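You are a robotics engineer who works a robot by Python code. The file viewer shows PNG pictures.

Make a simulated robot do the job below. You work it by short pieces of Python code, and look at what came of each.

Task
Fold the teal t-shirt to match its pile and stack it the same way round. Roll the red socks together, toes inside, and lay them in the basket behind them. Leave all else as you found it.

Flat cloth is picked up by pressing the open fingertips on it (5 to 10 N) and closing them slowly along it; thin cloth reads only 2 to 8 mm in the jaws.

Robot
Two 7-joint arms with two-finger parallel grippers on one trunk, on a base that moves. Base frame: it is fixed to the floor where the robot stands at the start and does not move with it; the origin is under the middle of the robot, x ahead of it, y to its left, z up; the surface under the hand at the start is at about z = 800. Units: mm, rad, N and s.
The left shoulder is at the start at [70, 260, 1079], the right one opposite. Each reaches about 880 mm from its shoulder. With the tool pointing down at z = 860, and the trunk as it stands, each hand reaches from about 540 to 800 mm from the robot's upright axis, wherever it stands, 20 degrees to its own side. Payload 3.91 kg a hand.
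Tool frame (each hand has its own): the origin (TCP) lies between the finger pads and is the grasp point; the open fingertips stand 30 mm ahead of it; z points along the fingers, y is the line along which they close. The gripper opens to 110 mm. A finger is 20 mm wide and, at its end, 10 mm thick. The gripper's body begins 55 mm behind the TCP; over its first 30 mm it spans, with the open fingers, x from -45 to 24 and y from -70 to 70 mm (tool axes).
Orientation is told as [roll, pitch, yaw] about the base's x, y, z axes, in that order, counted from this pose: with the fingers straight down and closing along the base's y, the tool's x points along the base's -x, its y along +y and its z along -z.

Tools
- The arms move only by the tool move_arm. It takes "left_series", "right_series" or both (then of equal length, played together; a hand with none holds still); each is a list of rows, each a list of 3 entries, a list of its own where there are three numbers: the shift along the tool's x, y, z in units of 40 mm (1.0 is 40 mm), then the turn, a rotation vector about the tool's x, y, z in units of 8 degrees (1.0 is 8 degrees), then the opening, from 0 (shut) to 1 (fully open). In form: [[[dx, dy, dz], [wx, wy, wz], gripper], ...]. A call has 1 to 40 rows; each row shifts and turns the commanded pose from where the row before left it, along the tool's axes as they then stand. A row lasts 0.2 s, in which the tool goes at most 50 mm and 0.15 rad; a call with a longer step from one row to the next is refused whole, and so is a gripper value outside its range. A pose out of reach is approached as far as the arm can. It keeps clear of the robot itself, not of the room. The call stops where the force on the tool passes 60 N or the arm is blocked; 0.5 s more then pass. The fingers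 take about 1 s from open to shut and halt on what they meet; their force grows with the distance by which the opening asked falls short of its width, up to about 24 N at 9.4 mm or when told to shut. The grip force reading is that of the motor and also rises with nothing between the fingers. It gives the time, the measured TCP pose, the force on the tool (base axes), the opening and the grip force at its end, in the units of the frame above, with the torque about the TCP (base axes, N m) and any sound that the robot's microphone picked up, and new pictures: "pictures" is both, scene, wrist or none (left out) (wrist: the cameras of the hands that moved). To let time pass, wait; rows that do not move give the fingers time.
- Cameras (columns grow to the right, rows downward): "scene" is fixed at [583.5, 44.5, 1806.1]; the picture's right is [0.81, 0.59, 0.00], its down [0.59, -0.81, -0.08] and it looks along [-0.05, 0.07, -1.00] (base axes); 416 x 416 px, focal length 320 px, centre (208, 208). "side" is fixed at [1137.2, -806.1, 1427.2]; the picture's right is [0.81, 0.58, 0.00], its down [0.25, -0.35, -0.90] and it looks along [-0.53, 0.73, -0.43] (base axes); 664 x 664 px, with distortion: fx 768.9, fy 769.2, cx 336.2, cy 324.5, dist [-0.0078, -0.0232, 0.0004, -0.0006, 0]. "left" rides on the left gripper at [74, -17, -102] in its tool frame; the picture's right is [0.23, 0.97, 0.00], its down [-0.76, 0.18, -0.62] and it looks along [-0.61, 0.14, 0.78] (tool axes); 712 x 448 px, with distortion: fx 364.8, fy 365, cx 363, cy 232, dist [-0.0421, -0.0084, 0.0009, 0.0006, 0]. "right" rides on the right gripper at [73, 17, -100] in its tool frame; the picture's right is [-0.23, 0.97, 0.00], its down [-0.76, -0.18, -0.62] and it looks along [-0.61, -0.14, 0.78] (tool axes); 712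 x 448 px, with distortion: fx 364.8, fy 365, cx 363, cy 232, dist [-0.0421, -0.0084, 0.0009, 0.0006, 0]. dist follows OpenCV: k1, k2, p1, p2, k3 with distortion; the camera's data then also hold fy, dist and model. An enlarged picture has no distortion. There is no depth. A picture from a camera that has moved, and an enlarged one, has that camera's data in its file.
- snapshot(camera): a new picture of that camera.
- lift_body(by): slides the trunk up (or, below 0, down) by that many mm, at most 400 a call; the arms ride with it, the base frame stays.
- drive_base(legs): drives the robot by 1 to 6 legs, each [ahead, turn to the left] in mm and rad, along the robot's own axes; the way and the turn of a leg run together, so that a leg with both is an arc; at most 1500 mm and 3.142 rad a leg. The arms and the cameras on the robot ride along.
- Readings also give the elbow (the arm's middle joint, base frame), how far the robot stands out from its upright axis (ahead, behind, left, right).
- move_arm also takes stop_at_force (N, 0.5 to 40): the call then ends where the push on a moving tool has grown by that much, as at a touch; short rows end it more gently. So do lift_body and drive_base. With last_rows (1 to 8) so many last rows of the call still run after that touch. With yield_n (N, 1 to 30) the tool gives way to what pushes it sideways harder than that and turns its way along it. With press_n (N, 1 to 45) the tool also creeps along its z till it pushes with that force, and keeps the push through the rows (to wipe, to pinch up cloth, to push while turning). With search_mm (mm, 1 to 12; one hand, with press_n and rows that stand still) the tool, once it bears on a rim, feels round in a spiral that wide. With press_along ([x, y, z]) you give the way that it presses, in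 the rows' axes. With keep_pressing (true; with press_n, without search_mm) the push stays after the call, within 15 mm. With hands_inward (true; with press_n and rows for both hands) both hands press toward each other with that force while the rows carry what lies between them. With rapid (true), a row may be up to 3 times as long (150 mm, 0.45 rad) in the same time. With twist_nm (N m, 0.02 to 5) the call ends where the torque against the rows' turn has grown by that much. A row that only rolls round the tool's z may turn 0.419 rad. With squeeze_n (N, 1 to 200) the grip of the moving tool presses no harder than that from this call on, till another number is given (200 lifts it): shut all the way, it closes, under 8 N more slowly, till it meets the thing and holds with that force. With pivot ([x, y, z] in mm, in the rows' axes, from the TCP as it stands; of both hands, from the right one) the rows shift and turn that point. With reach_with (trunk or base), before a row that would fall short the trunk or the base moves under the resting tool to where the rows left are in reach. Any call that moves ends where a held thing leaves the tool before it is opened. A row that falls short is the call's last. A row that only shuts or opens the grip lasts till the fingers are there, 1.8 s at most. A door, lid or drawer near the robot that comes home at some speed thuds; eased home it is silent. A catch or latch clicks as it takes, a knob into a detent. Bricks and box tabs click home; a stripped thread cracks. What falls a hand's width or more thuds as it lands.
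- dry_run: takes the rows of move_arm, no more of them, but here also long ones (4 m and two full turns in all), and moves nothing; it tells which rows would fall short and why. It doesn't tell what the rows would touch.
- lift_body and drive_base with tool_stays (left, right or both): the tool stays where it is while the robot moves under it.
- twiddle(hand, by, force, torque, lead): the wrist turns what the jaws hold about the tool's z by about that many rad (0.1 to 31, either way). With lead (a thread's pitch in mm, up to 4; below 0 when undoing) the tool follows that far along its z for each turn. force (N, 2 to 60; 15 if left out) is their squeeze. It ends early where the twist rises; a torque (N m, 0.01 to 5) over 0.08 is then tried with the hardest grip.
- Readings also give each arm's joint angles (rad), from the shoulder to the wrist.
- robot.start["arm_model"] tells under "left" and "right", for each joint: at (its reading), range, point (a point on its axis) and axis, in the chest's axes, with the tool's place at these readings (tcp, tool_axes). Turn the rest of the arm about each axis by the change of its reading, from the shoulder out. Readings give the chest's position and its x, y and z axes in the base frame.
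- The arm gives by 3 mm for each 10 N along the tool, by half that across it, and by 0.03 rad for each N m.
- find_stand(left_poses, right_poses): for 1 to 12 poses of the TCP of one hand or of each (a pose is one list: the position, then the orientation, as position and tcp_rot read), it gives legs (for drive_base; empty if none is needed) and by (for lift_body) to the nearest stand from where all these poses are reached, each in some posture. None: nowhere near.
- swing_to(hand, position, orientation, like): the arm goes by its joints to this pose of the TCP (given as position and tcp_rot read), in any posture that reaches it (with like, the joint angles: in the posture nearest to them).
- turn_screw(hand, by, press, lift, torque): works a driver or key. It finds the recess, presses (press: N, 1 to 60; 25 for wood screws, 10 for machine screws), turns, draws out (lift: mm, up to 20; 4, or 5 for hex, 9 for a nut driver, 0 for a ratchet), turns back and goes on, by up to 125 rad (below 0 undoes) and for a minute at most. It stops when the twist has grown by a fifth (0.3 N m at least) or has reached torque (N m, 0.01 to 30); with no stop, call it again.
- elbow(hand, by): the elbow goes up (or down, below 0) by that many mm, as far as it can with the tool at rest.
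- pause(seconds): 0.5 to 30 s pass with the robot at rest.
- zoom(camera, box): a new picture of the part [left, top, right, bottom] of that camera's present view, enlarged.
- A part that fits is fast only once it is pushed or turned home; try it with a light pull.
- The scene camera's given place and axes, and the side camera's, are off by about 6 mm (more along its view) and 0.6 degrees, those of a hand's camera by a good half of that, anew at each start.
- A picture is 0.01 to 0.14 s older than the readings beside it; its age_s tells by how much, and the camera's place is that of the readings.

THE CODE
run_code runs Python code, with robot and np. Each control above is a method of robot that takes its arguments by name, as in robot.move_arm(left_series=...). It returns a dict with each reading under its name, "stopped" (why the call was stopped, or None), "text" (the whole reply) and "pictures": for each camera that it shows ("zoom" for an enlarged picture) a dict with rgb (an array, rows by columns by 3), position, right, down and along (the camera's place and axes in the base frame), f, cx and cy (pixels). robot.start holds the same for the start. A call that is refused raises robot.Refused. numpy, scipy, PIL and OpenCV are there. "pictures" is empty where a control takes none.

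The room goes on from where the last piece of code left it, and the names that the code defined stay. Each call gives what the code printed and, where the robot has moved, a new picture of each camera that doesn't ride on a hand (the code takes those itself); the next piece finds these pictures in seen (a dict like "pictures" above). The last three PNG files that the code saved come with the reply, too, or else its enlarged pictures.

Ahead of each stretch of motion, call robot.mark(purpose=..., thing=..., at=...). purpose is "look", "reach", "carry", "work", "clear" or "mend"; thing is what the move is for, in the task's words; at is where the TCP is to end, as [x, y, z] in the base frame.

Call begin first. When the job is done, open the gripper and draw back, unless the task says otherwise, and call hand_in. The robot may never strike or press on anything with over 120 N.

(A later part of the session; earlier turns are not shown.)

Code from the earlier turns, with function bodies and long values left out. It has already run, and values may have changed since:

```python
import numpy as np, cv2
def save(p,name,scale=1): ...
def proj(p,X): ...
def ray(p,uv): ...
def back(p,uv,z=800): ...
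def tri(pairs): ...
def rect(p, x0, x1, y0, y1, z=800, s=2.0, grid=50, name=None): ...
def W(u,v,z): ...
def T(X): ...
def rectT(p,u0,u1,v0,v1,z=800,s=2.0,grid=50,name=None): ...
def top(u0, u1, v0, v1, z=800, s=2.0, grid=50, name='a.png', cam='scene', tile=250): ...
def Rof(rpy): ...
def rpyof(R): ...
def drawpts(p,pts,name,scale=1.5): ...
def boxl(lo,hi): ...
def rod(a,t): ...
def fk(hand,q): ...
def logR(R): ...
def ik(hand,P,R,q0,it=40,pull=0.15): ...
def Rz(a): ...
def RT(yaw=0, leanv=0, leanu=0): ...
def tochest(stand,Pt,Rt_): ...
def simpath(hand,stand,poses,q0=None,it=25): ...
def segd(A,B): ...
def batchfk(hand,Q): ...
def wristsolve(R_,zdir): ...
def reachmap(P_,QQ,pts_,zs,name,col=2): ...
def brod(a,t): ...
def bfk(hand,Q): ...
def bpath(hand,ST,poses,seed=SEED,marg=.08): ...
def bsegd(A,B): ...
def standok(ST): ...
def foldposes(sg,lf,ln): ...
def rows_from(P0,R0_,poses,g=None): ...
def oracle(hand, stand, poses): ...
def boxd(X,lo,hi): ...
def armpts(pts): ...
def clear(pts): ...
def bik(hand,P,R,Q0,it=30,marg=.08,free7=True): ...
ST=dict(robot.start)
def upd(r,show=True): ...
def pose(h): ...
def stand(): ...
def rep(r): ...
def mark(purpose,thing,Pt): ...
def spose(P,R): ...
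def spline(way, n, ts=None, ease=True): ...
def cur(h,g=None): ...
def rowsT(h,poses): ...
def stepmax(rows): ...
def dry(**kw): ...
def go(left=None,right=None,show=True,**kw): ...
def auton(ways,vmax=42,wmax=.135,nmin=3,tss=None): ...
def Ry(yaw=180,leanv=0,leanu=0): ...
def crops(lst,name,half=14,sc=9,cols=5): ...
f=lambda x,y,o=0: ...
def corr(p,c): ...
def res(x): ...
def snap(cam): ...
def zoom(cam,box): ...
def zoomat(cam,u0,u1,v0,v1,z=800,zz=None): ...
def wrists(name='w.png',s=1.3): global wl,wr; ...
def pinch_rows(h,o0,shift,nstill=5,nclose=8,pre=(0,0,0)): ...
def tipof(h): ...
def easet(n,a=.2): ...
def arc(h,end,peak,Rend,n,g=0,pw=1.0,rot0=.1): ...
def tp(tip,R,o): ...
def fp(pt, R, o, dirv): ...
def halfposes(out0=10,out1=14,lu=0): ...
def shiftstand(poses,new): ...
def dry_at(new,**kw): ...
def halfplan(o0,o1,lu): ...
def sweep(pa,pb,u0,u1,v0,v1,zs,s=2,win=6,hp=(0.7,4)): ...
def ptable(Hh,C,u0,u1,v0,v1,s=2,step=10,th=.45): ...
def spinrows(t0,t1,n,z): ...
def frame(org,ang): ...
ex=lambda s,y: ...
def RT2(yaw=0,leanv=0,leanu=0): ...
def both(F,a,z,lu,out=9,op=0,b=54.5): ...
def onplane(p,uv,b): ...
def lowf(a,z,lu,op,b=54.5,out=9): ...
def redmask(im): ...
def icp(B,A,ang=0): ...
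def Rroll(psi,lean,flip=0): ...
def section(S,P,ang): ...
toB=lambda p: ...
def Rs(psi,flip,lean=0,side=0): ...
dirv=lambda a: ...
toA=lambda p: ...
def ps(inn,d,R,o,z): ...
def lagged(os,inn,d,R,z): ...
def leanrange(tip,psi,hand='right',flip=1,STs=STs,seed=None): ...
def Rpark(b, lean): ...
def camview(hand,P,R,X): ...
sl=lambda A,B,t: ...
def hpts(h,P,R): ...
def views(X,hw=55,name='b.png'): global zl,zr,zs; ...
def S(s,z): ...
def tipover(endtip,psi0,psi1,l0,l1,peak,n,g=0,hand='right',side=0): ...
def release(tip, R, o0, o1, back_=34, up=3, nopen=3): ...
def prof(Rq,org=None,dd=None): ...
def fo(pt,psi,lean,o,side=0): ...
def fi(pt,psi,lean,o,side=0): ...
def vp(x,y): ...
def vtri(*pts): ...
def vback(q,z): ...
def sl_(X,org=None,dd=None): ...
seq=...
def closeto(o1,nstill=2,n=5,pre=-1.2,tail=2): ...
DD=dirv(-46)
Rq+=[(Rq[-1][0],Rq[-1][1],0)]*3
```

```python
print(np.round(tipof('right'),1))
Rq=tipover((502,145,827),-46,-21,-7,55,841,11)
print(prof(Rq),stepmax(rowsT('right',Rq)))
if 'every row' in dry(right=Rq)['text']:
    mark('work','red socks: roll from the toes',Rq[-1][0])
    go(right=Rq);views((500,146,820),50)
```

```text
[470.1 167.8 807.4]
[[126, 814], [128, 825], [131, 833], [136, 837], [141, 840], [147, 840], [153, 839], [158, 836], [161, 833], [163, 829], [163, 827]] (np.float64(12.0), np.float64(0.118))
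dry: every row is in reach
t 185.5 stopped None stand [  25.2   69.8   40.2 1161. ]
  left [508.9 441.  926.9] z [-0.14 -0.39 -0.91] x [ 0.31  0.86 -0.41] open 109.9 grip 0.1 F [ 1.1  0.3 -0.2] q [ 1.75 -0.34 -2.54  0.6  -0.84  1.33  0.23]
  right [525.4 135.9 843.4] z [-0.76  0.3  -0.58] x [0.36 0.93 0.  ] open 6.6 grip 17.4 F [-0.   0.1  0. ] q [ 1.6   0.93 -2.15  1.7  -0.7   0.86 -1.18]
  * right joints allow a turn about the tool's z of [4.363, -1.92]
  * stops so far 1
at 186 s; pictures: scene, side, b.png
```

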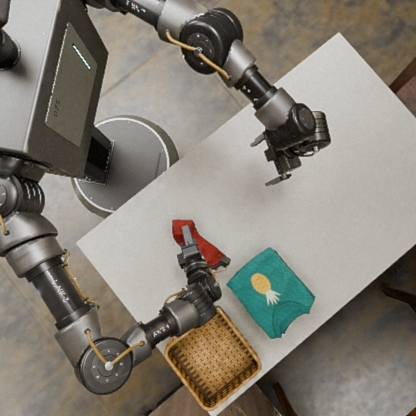

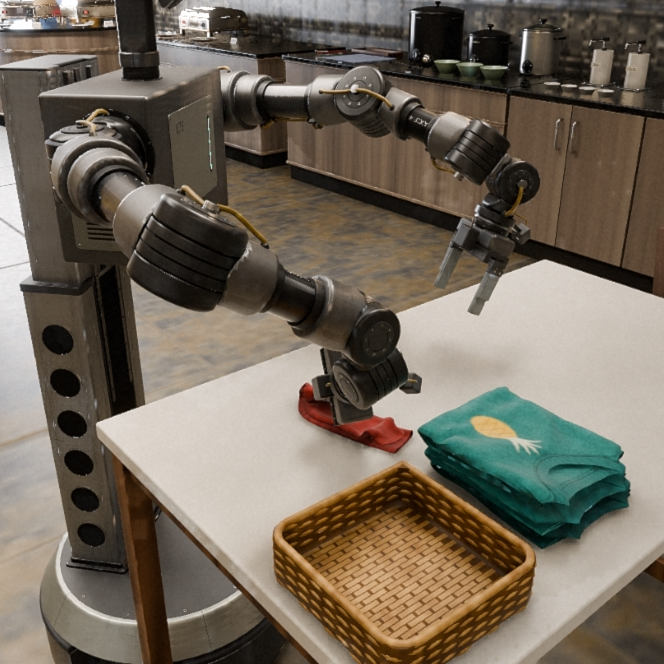

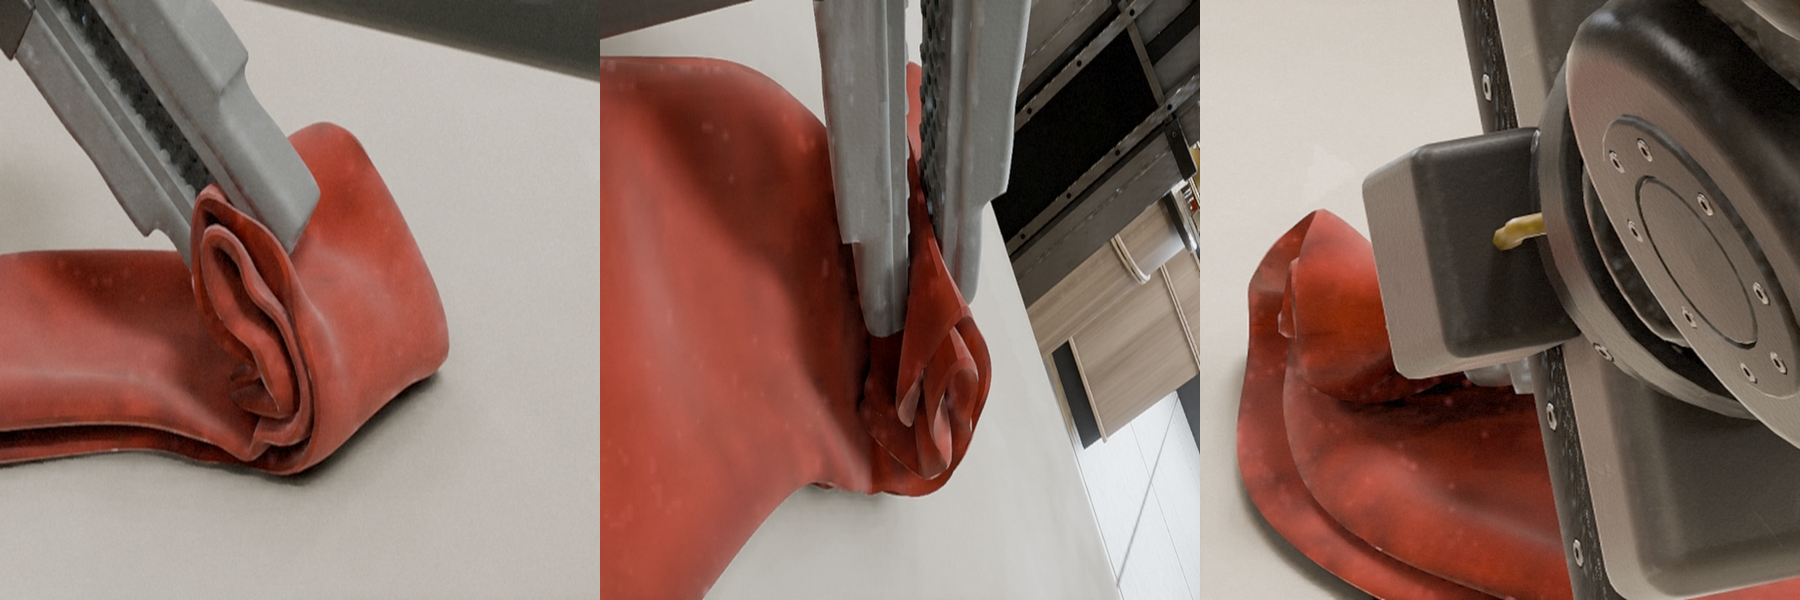

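```python
N0=np.array([502,145,0.]);PS=-21;d=dirv(PS)
Rq=[fo(S(s,z),PS,l,o) for s,z,l,o in [(3,829,55,0),(5,829.5,54,14),(6,831,50,14),(9,831.5,43,17),(12,831,36,22),(14,830.5,29,28),(16,830,23,34),(17,829,18,39)]]
print(stepmax(rowsT('right',Rq)))
mark('work','red socks: roll from the toes',Rq[-1][0])
go(right=Rq);views((512,143,818),50)
```

```text
(np.float64(7.5), np.float64(0.122))
t 187.5 stopped None stand [  25.3   69.8   40.2 1162.3]
  left [508.8 441.2 926.6] z [-0.14 -0.39 -0.91] x [ 0.31  0.86 -0.41] open 109.9 grip 0.0 F [ 1.3  0.2 -0.1] q [ 1.75 -0.34 -2.54  0.6  -0.84  1.33  0.23]
  right [543.9 129.3 851.6] z [-0.29  0.11 -0.95] x [ 0.35  0.93 -0.  ] open 39.6 grip 0.0 F [ 0.1  0.3 -0.1] q [ 1.79  0.86 -2.14  2.   -0.98  0.23 -0.97]
  * right joints allow a turn about the tool's z of [4.014, -2.094]
  * stops so far 1
at 188 s; pictures: scene, side, b.png
```

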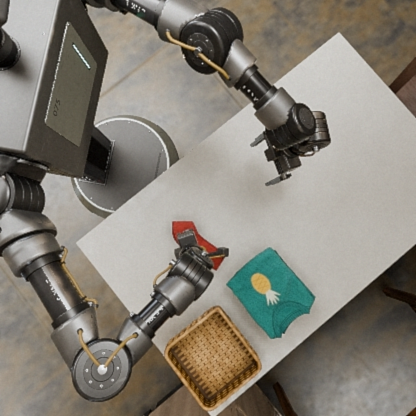

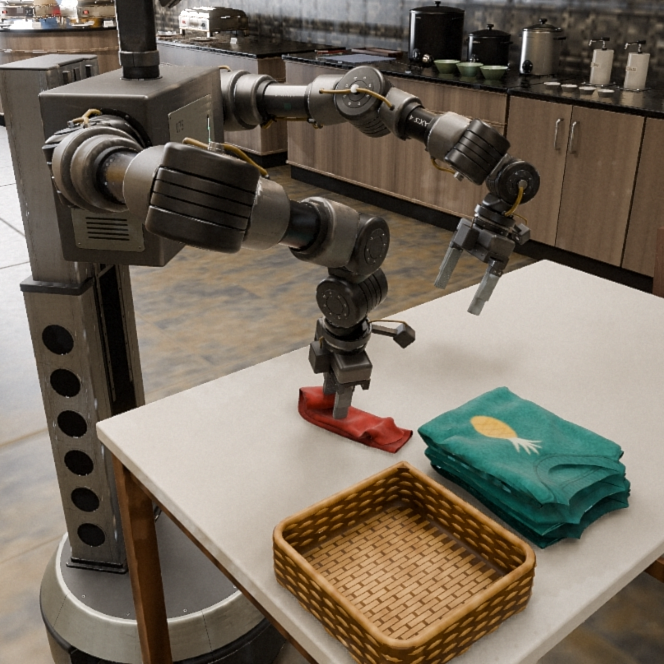

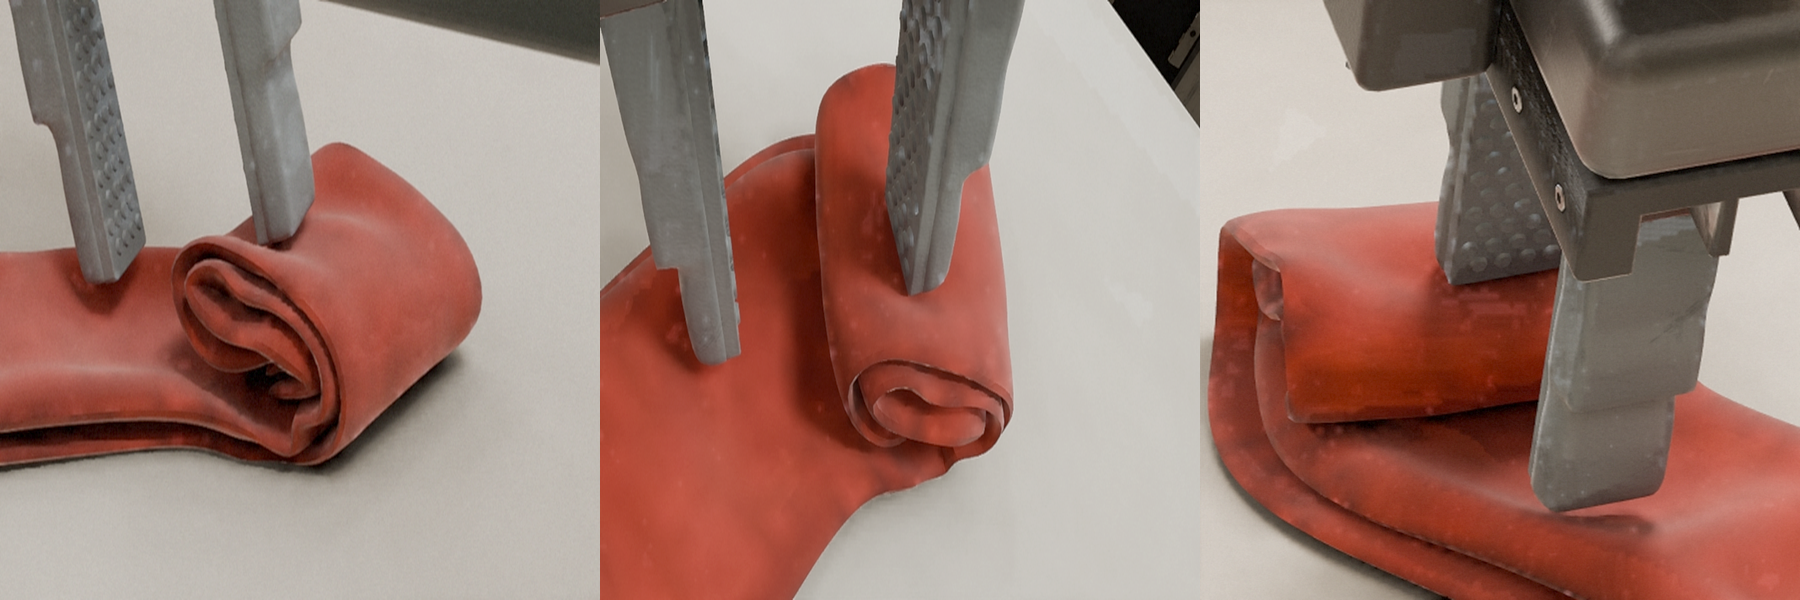

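```python
Rq=[fo(S(s,z),PS,l,o) for s,z,l,o in [(18,825,11,39),(19,820,4,39),(19,815.5,-2,39),(19,814,-5,39),(19,814,-5,39),(19,818,-5,39),(18,825,-5,39),(17,832,-5,39),(16,838,-5,39)]]
print(stepmax(rowsT('right',Rq)))
go(right=Rq);views((512,143,818),50)
```

```text
(np.float64(7.1), np.float64(0.122))
t 189.6 stopped None stand [  25.3   69.8   40.2 1162.3]
  left [508.7 441.1 926.9] z [-0.14 -0.39 -0.91] x [ 0.31  0.86 -0.41] open 109.9 grip 0.1 F [1.5 0.1 0.2] q [ 1.75 -0.34 -2.54  0.6  -0.84  1.33  0.23]
  right [532.8 132.3 869.4] z [ 0.08 -0.02 -1.  ] x [0.36 0.93 0.  ] open 39.6 grip 0.0 F [ 0.2  0.3 -0.3] q [ 1.87  0.66 -2.15  2.23 -1.18 -0.09 -0.57]
  * right joints allow a turn about the tool's z of [3.491, -2.443]
  * stops so far 1
at 190 s; pictures: scene, side, b.png
```

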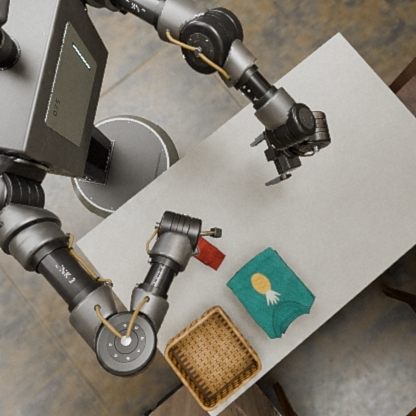

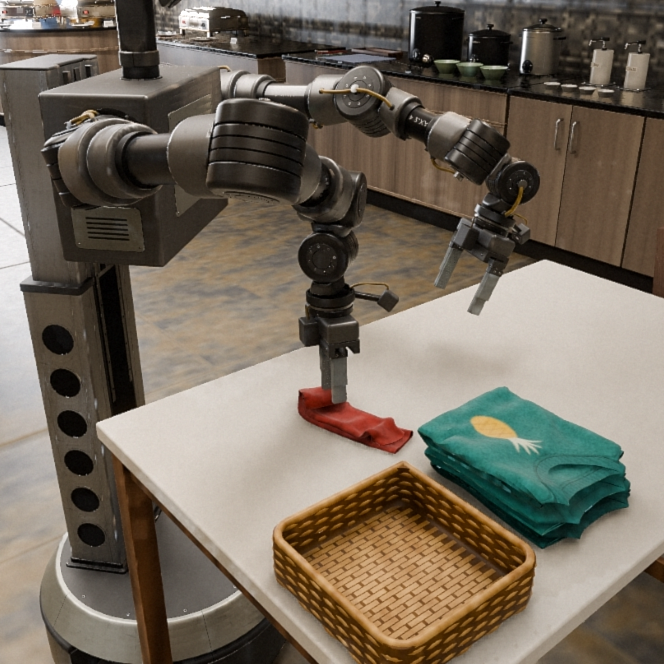

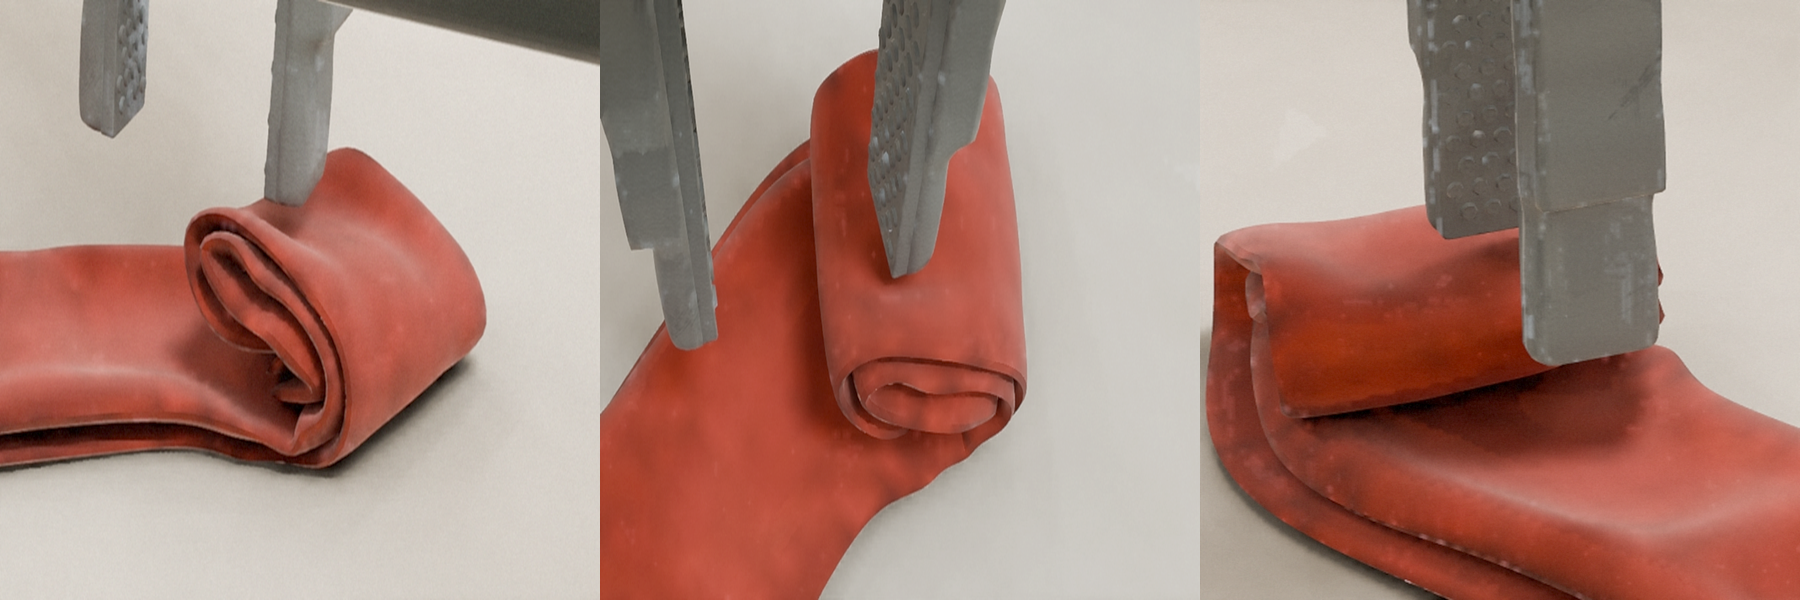

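```python
for nm,pts in [('near front top',[(190,220),(840,385)]),('near rear',[(345,420),(1022,400)]),('far heel corner',[(345,150),(1217,243),(870,48)]),('far front bottom',[(1287,412),(812,110)])]:
    X,e=vtri(*pts);print(nm,X,e,sl_(X))
for q in [(325,465),(470,350)]: X=vback(q,803);print(X,sl_(X))
wr=snap('right');a=rectT(wr,460,660,70,230,825,4,20);b=rectT(wr,460,660,70,230,806,4,20);save(np.hstack([a,b]),'a.png')
```

```text
near front top [538.4 153.1 834.8] [1. 1.] [ 31.1  20.6 834.8]
near rear [499.  174.3 811.6] [2.1 2.1] [-13.3  26.3 811.6]
far heel corner [492.3 103.6 832.4] [5.9 6.1 2.7] [  5.8 -42.1 832.4]
far front bottom [507.7  97.8 815.1] [1.8 1.8] [ 22.2 -42.  815.1]
[505.5 175.1 803. ] [ -7.5  29.4 803. ]
[462.9 127.8 803. ] [-30.3 -30.1 803. ]
at 190 s; pictures: a.png
```

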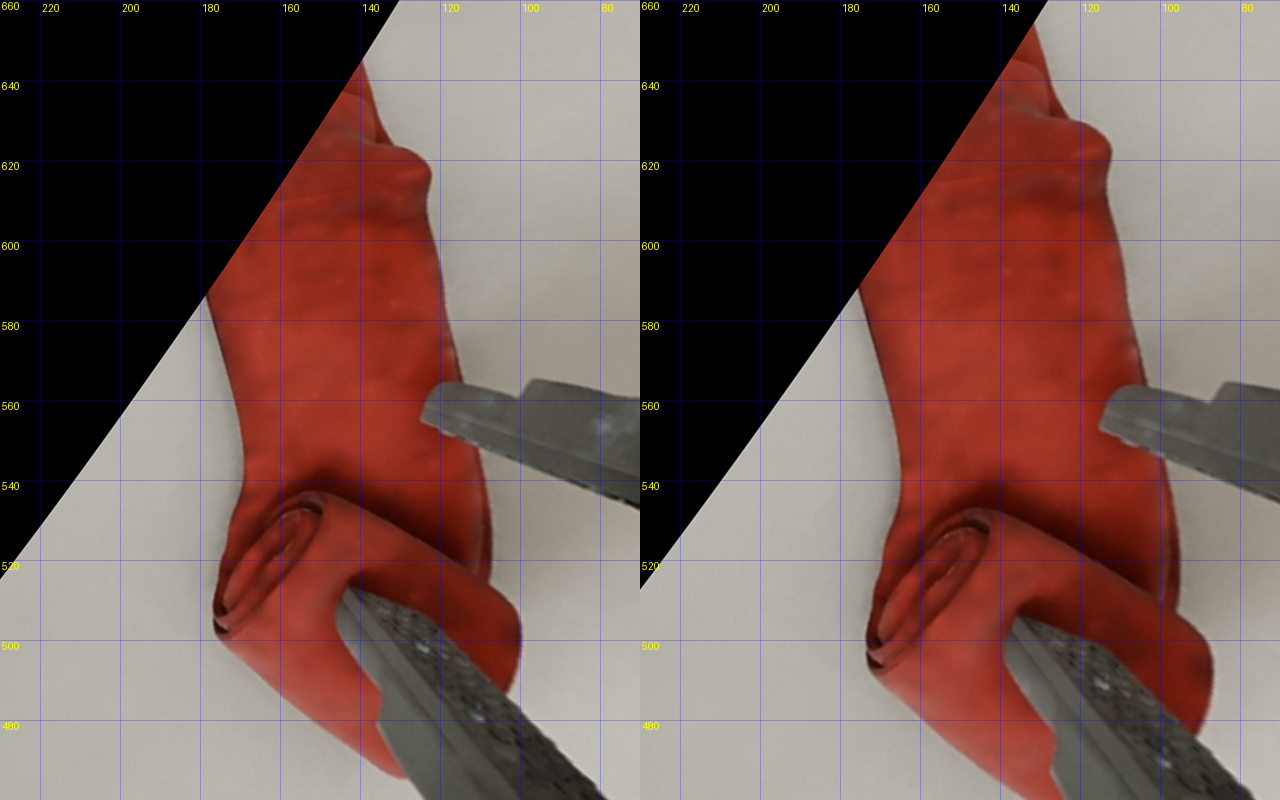

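```python
def SL(s,l,z): p=N0+d*s+dirv(PS+90)*l;p[2]=z;return p
Rq=[fo(SL(17,-1,834),-22,-11,29),fo(SL(17.5,-2,829),-23,-16,18),fo(SL(18,-3,824),-25,-16,7),fo(SL(18,-3.5,820),-25,-14,7),
    fi(SL(24.5,-4,817.5),-26,-7,7),fi(SL(24.5,-4,814),-26,0,7),fi(SL(24.5,-4,812.8),-27,7,7)]
print(stepmax(rowsT('right',Rq)))
mark('reach','red socks: the roll',Rq[-1][0])
go(right=Rq);views((512,140,815),50)
```

```text
(np.float64(9.7), np.float64(0.123))
t 191.4 stopped None stand [  25.3   69.8   40.2 1162. ]
  left [509.2 440.  927. ] z [-0.14 -0.39 -0.91] x [ 0.31  0.86 -0.41] open 109.9 grip 0.0 F [1.3 0.1 0. ] q [ 1.75 -0.34 -2.54  0.6  -0.84  1.33  0.23]
  right [523.5 131.9 842.8] z [-0.11  0.05 -0.99] x [ 0.45  0.89 -0.  ] open 7.3 grip 0.0 F [0.6 0.2 1.4] q [ 1.78  0.77 -2.13  2.15 -1.05 -0.01 -0.66]
  * right joints allow a turn about the tool's z of [3.665, -2.269]
  * stops so far 1
at 191 s; pictures: scene, side, b.png
```

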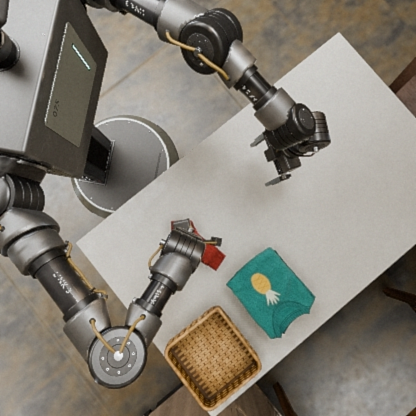

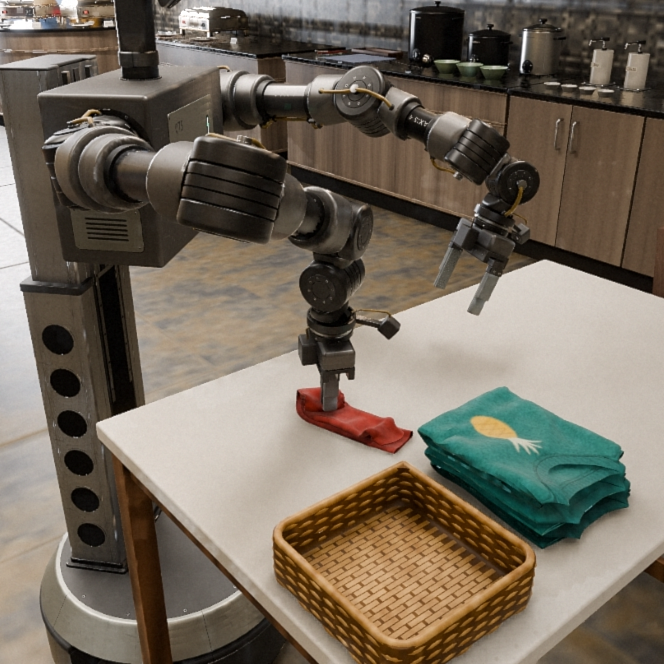

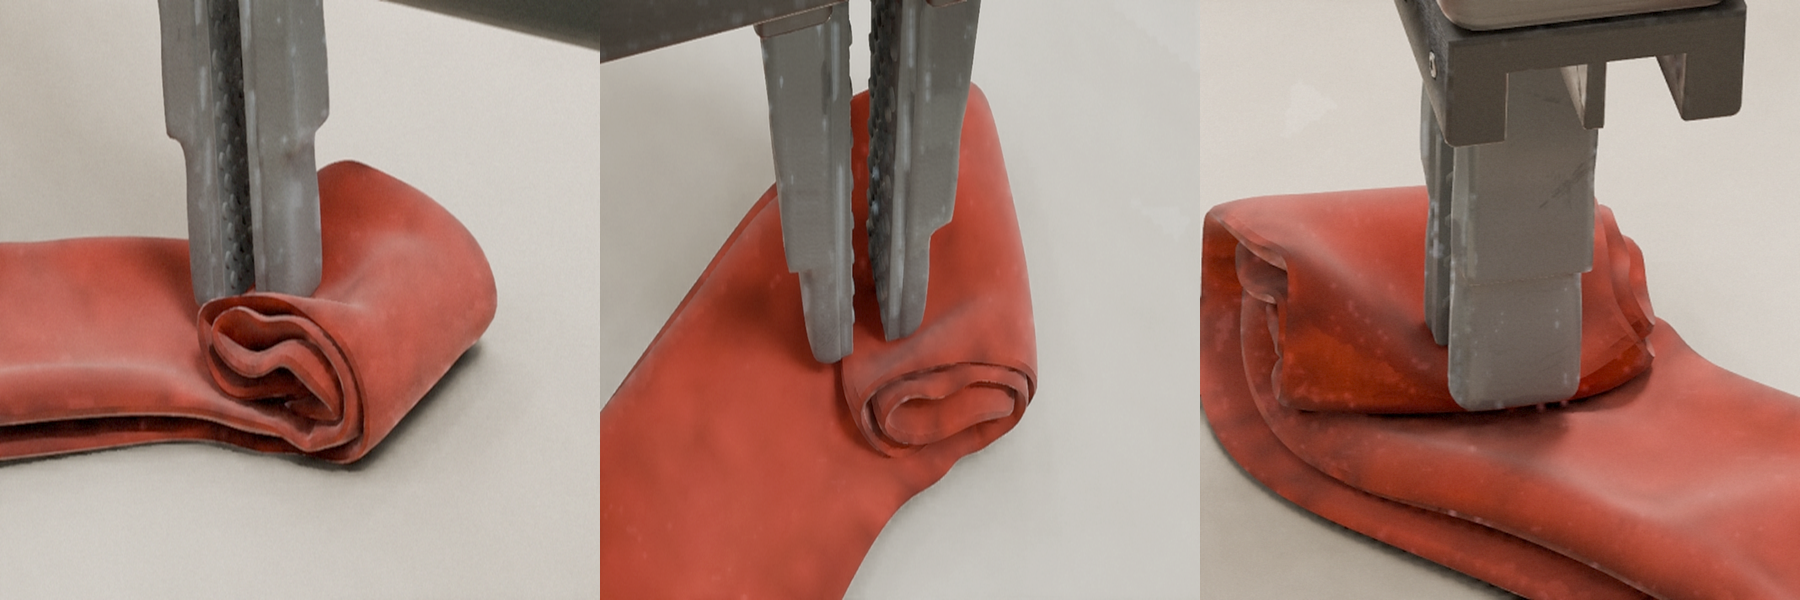

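```python
Rq=[fo(SL(17.3,-3.3,815.4),-27,-1,7.3),fo(SL(17,-3.3,817),-27,-9,7.3),fo(SL(16.3,-3.4,818.5),-27,-16,1),fo(SL(14.5,-3.6,818.8),-27,-16,1),fo(SL(13.5,-3.6,818.5),-27,-14,1),
    fi(SL(14.5,-3.8,815.8),-27,-6,1),fi(SL(14.5,-3.8,813.2),-27,2,1),fi(SL(14.5,-3.8,813.4),-27,10,1)]
print(stepmax(rowsT('right',Rq)))
go(right=Rq);views((510,142,815),45)
```

```text
(np.float64(7.4), np.float64(0.14))
t 193.5 stopped None stand [  25.3   69.8   40.2 1163.6]
  left [509.  440.7 926.9] z [-0.14 -0.39 -0.91] x [ 0.31  0.86 -0.41] open 109.9 grip 0.1 F [1.2 0.3 0.1] q [ 1.75 -0.34 -2.54  0.59 -0.83  1.33  0.23]
  right [518.4 134.3 843.8] z [-0.15  0.08 -0.99] x [0.46 0.89 0.  ] open 0.0 grip 16.8 F [0.7 0.1 0.8] q [ 1.76  0.8  -2.1   2.15 -1.03  0.01 -0.68]
  * right joints allow a turn about the tool's z of [3.665, -2.269]
  * stops so far 1
at 193 s; pictures: scene, side, b.png
```

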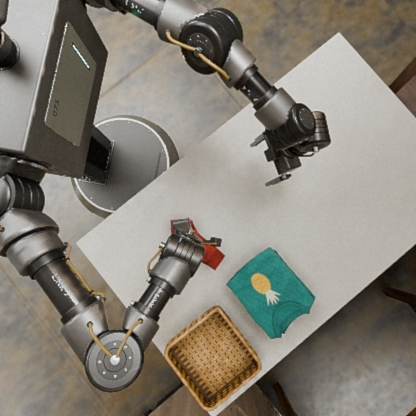

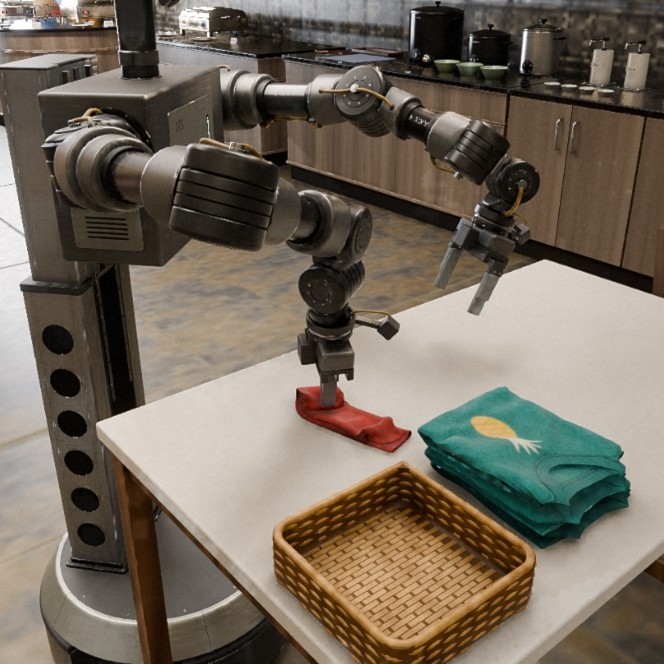

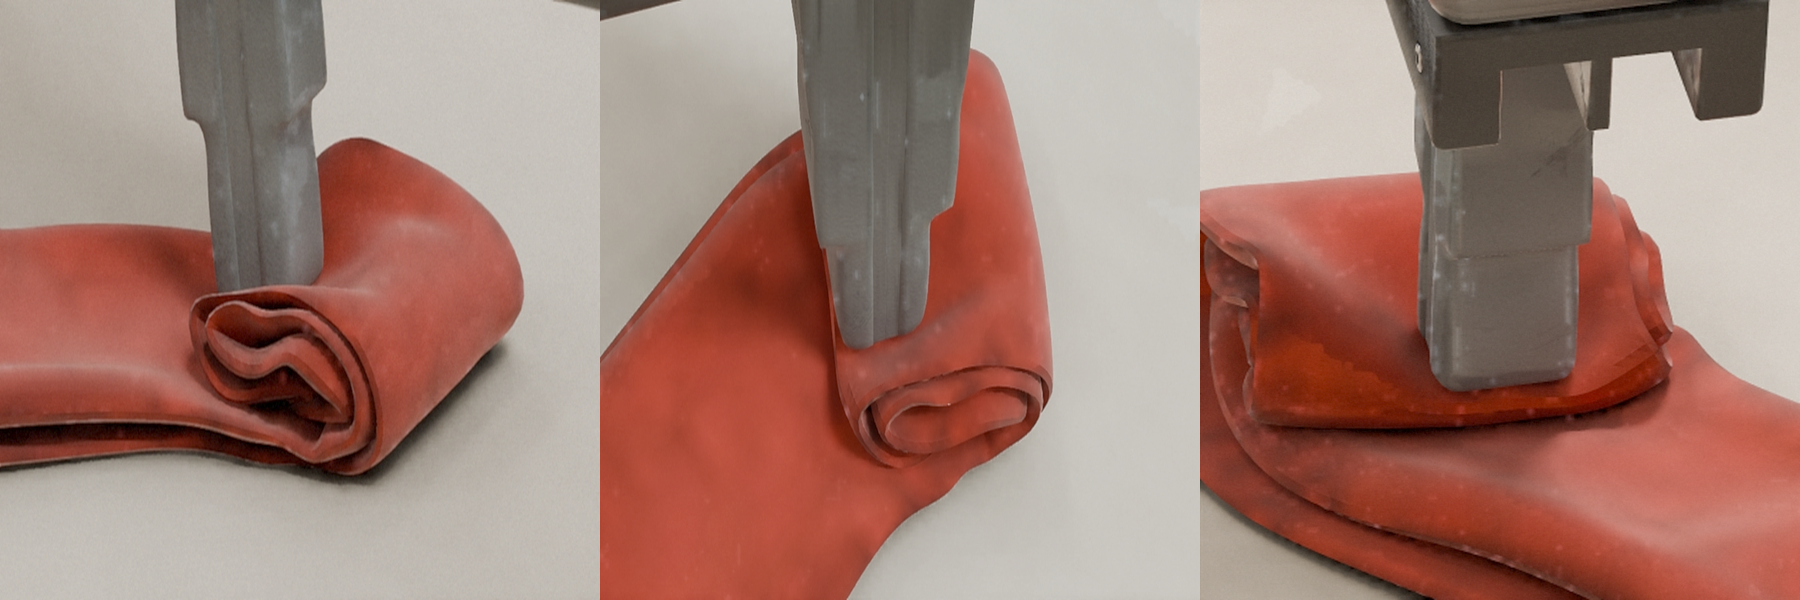

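```python
Rq=[fi(SL(14.5,-3.8,z),-27,l,o) for l,o,z in [(16,8,813.8),(22,16,814.4),(24,26,814.6),(22,37,814.4),(16,48,813.8),(9,55,812.8),(2,55,812),(-5,55,811.8),(-9,55,811.6)]]
print(stepmax(rowsT('right',Rq)))
go(right=Rq);views((502,144,815),48)
```

```text
(np.float64(8.9), np.float64(0.122))
t 195.8 stopped None stand [  25.2   69.8   40.2 1163. ]
  left [508.  440.5 927.4] z [-0.14 -0.39 -0.91] x [ 0.31  0.86 -0.41] open 109.9 grip 0.0 F [0.9 0.1 0.3] q [ 1.75 -0.34 -2.54  0.59 -0.83  1.33  0.23]
  right [485.2 151.4 842.3] z [ 0.13 -0.06 -0.99] x [0.45 0.89 0.  ] open 54.8 grip 0.1 F [ 0.3  0.2 16.1] q [ 1.79  0.45 -2.17  2.28 -1.2  -0.2  -0.22]
  * right joints allow a turn about the tool's z of [3.142, -2.793]
  * stops so far 1
at 196 s; pictures: scene, side, b.png
```

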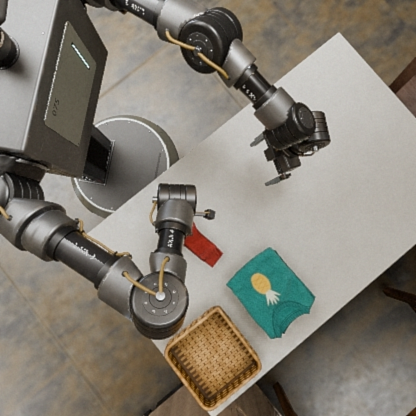

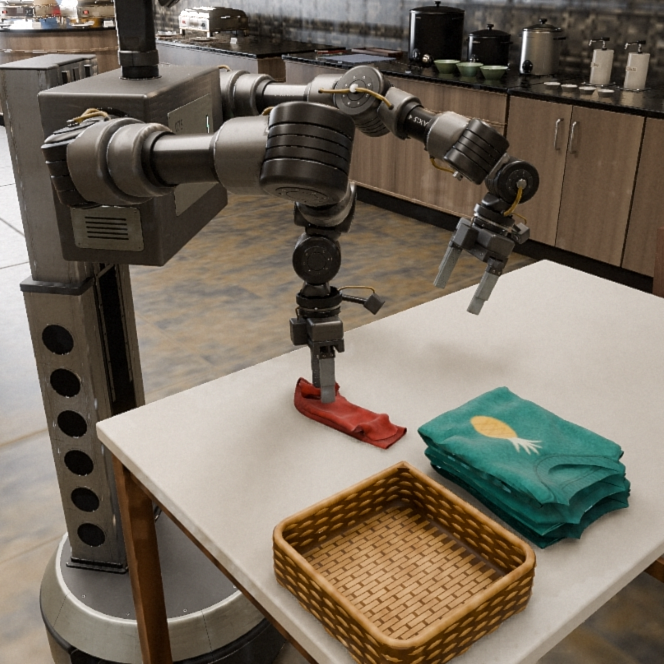

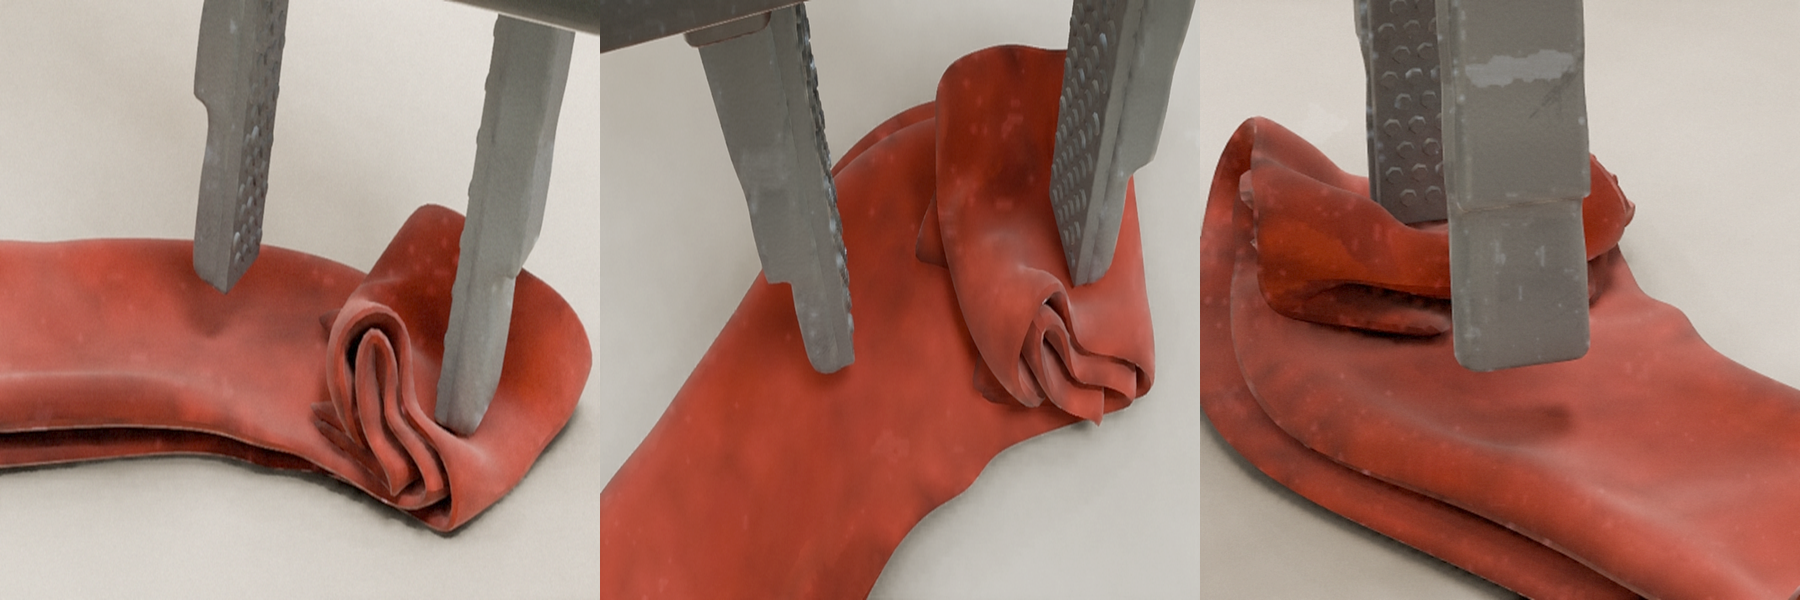

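```python
def corner(side=-1):
    P,R=pose('right');y=R[:,1]*np.sign(R[:2,1]@d[:2])*side;return P+30*R[:,2]+y*ST['right_opening']/2
print(sl_(corner(-1)),sl_(corner(1)))
c=sl_(corner(-1))
Rq=[fo(SL(c[0]+ds,c[1]+dl,z),-27,l,54.8) for ds,dl,z,l in [(0,0,814,-7),(0,0,823,-4),(2,-1,829,0),(8,-3,831,2),(16,-5,830,2),(23,-7,827,0),(27,-8,823,0),(28,-8,820,0)]]
print(stepmax(rowsT('right',Rq)))
mark('mend','red socks: the roll',Rq[-1][0])
go(right=Rq);views((495,147,815),48)
```

```text
[-40.6   2.4 808.6] [ 13.4  -3.1 816.6]
(np.float64(8.3), np.float64(0.07))
t 197.6 stopped None stand [  25.2   69.8   40.2 1162.8]
  left [508.9 440.9 926.9] z [-0.14 -0.39 -0.91] x [ 0.31  0.86 -0.41] open 109.9 grip 0.1 F [ 1.3  0.1 -0.1] q [ 1.75 -0.34 -2.54  0.6  -0.84  1.33  0.23]
  right [512.7 131.3 845. ] z [ 0.   -0.01 -1.  ] x [ 0.46  0.89 -0.  ] open 55.4 grip 0.0 F [-0.   0.5  0.9] q [ 1.8   0.67 -2.15  2.23 -1.13 -0.11 -0.49]
  * right joints allow a turn about the tool's z of [3.491, -2.443]
  * stops so far 1
at 198 s; pictures: scene, side, b.png
```

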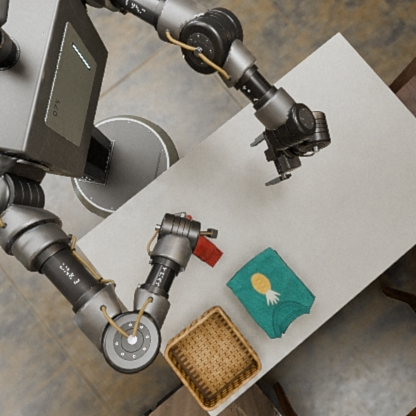

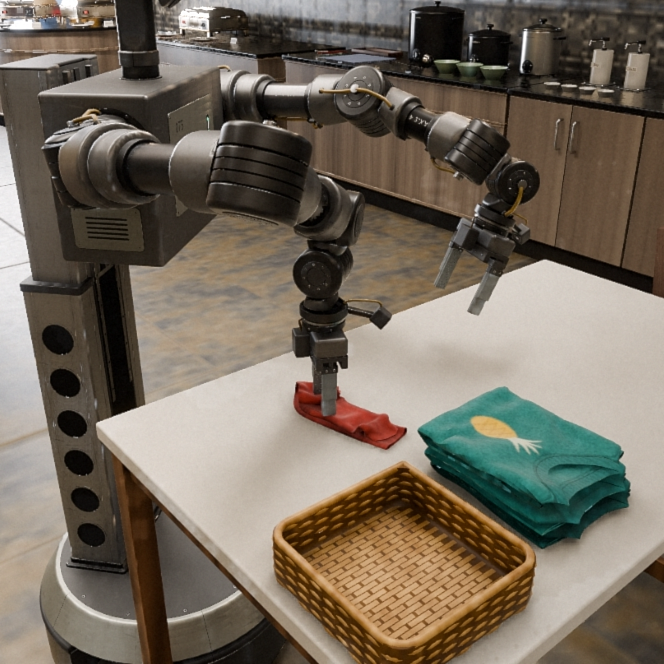

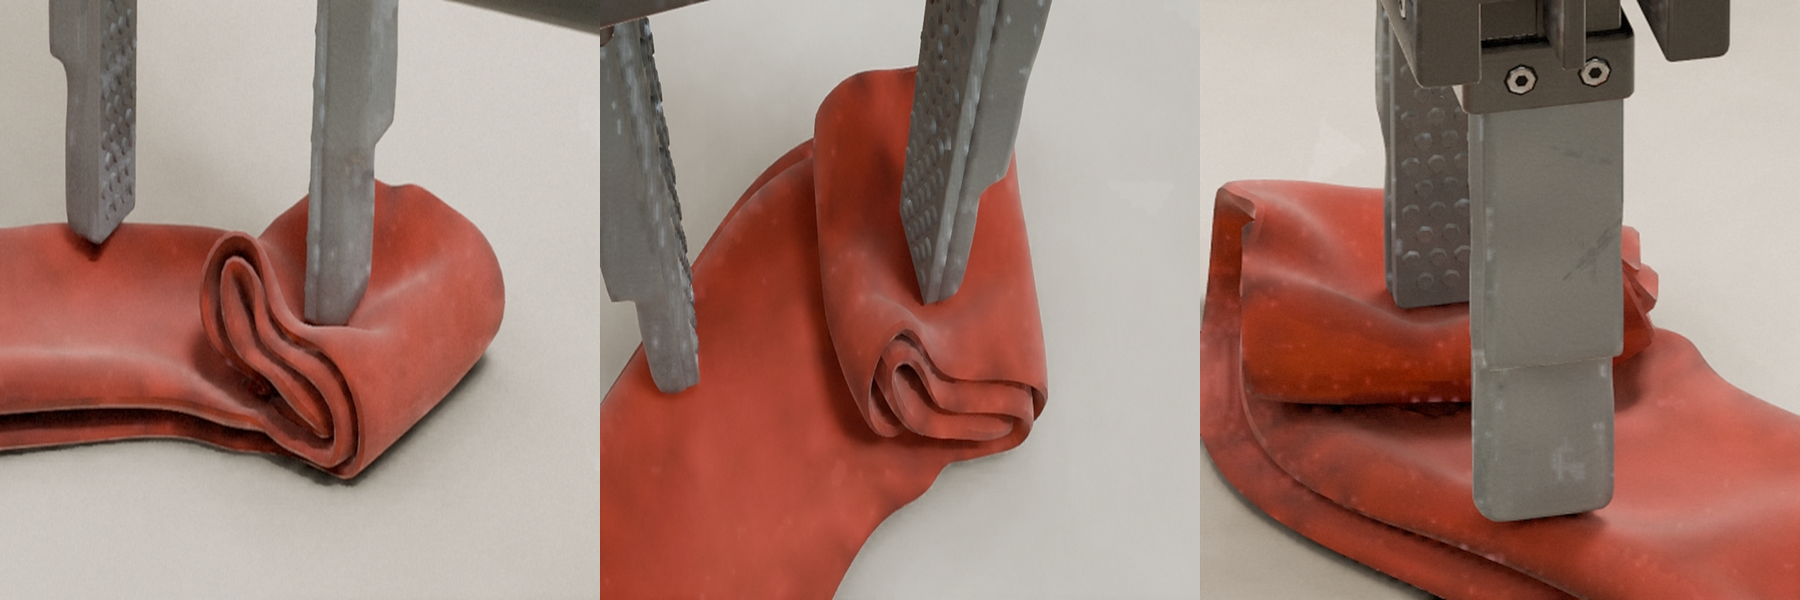

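```python
print(sl_(corner(-1)))
for nm,pts in [('near crest',[(232,233),(908,330)]),('near rear',[(362,440),(1046,385)]),('far front bottom',[(1243,392),(815,110)])]:
    X,e=vtri(*pts);print(nm,X,e,sl_(X))
for q in [(350,477),(490,335)]: X=vback(q,803);print(X,sl_(X))
def lead(Rq,k=.7):
    g=[p[2] for p in Rq];g2=[g[i]+k*(g[min(i+1,len(g)-1)]-g[i]) for i in range(len(g))]
    return [(p[0],p[1],x) for p,x in zip(Rq,g2)]
c=sl_(corner(-1))
Rq=[fo(SL(c[0]+ds,c[1]+dl,z),ps,l,o) for ds,dl,z,l,o,ps in [(0,0,821,-1,50,-27),(1,0,830,-3,41,-28),(3,-1,838,-6,32,-29),(6,-2,843,-8,23,-30),(6,-2.5,844,-8,14,-30),(4,-2.5,844,-8,7,-30),(-1,-2,844,-6,7,-30),(-6,-1.5,844,-3,7,-30),(-9,-1,844,0,7,-30)]]
Rq=lead(Rq);print(stepmax(rowsT('right',Rq)))
go(right=Rq);views((492,148,822),48)
```

```text
[-12.5  -6.2 814.8]
near crest [509.4 159.5 832.1] [3.1 3.1] [  1.7  16.2 832.1]
near rear [479.1 181.  808.8] [2.9 2.9] [-34.3  25.4 808.8]
far front bottom [483.5 102.1 811.8] [0.9 0.9] [ -1.9 -46.7 811.8]
[484.5 185.4 803. ] [-30.8  31.4 803. ]
[441.9 131.6 803. ] [-51.3 -34.  803. ]
(np.float64(10.6), np.float64(0.055))
t 200.0 stopped None stand [  25.3   69.8   40.2 1162.6]
  left [508.9 441.1 926.8] z [-0.14 -0.39 -0.91] x [ 0.31  0.86 -0.41] open 109.9 grip 0.0 F [ 1.3 -0.1  0.2] q [ 1.75 -0.34 -2.54  0.6  -0.84  1.33  0.23]
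  right [482.5 144.5 874.1] z [ 0.  0. -1.] x [0.5  0.86 0.  ] open 7.9 grip 0.1 F [ 0.4  0.2 -0.4] q [ 1.86  0.6  -2.1   2.32 -1.14 -0.07 -0.28]
  * right joints allow a turn about the tool's z of [3.142, -2.618]
  * stops so far 1
at 200 s; pictures: scene, side, b.png
```

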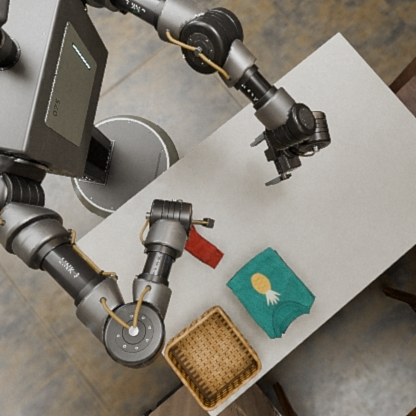

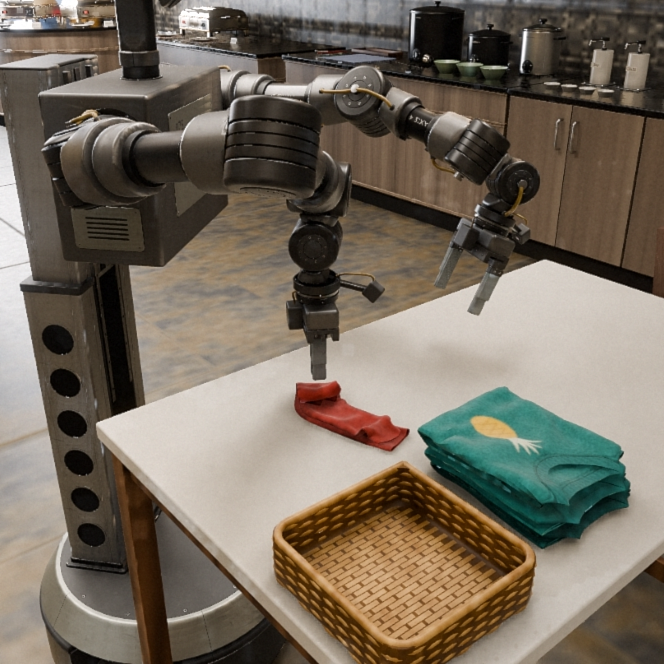

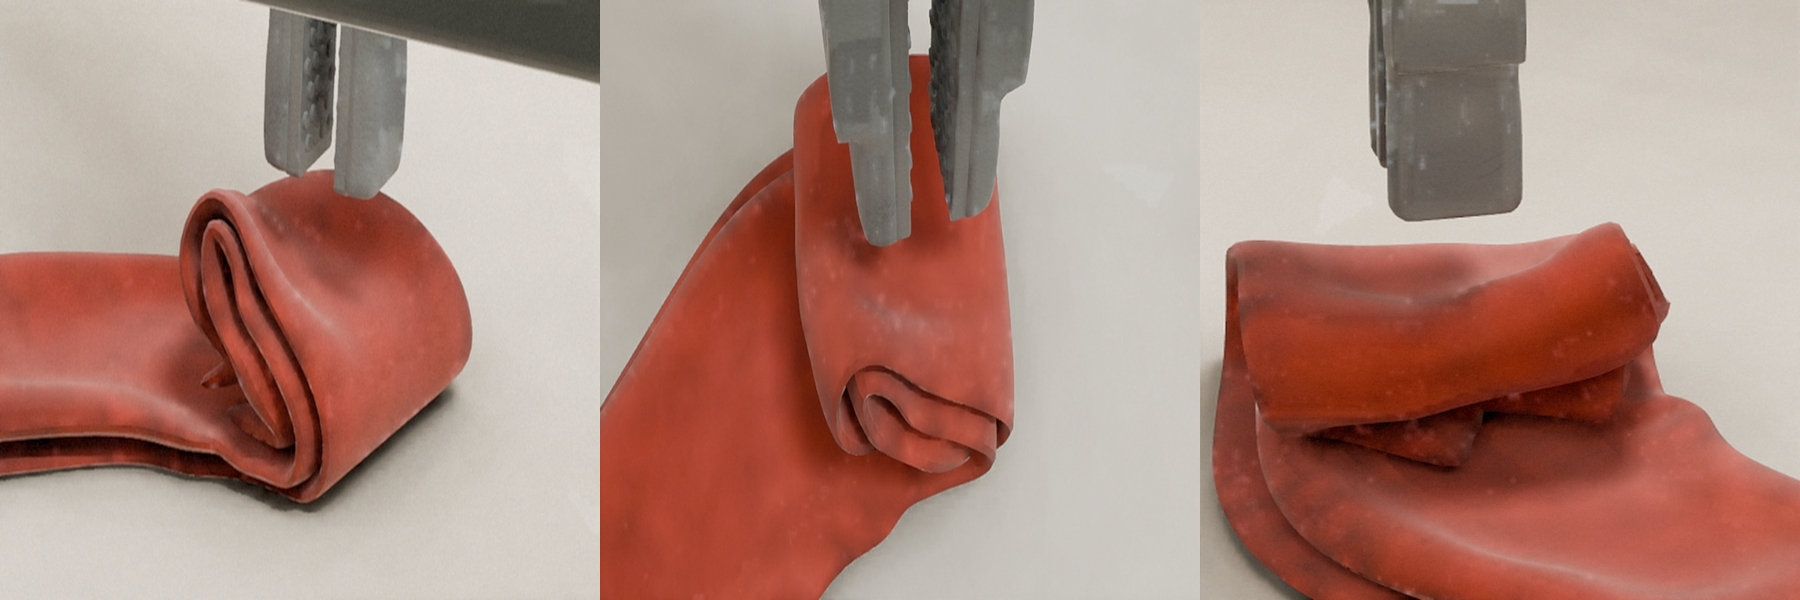

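```python
for nm,pts in [('near crest',[(213,190),(858,366),(1617,224)]),('near nose',[(181,240),(828,400),(1640,300)]),('near rear',[(326,440),(1012,420)]),('far nose bottom',[(1268,428),(797,110)]),('B toe near tip',[(203,385),(1620,418)])]:
    X,e=vtri(*pts);print(nm,X,e,sl_(X))
for q,z in [((305,502),803),((462,375),803),((1462,467),813),((1480,412),813),((1320,432),813)]: X=vback(q,z);print(q,X,sl_(X))
p=zoomat('side',430,680,70,220,800,840);a=rectT(p,420,680,60,230,805,3.5,20)
wr=snap('right');b=rectT(wr,420,680,60,230,825,3.5,20);save(np.hstack([a,b]),'a.png')
```

```text
near crest [512.1 155.8 842.6] [1.8 1.3 1. ] [  5.6  13.7 842.6]
near nose [519.3 152.9 833.3] [2.  2.2 0.3] [ 13.3  13.6 833.3]
near rear [485.1 179.2 813. ] [1.8 1.8] [-28.   25.9 813. ]
far nose bottom [489.  100.2 817.4] [1.7 1.7] [  3.9 -46.5 817.4]
B toe near tip [514.9 153.1 809.2] [0.4 0.4] [  9.1  12.2 809.2]
(305, 502) [491.5 181.4 803. ] [-22.8  30.2 803. ]
(462, 375) [445.3 132.  803. ] [-48.3 -32.5 803. ]
(1462, 467) [514.5 120.6 813. ] [ 20.4 -18.3 813. ]
(1480, 412) [503.4 133.3 813. ] [  5.5 -10.4 813. ]
(1320, 432) [491.8 110.1 813. ] [  3.  -36.2 813. ]
at 200 s; pictures: a.png
```

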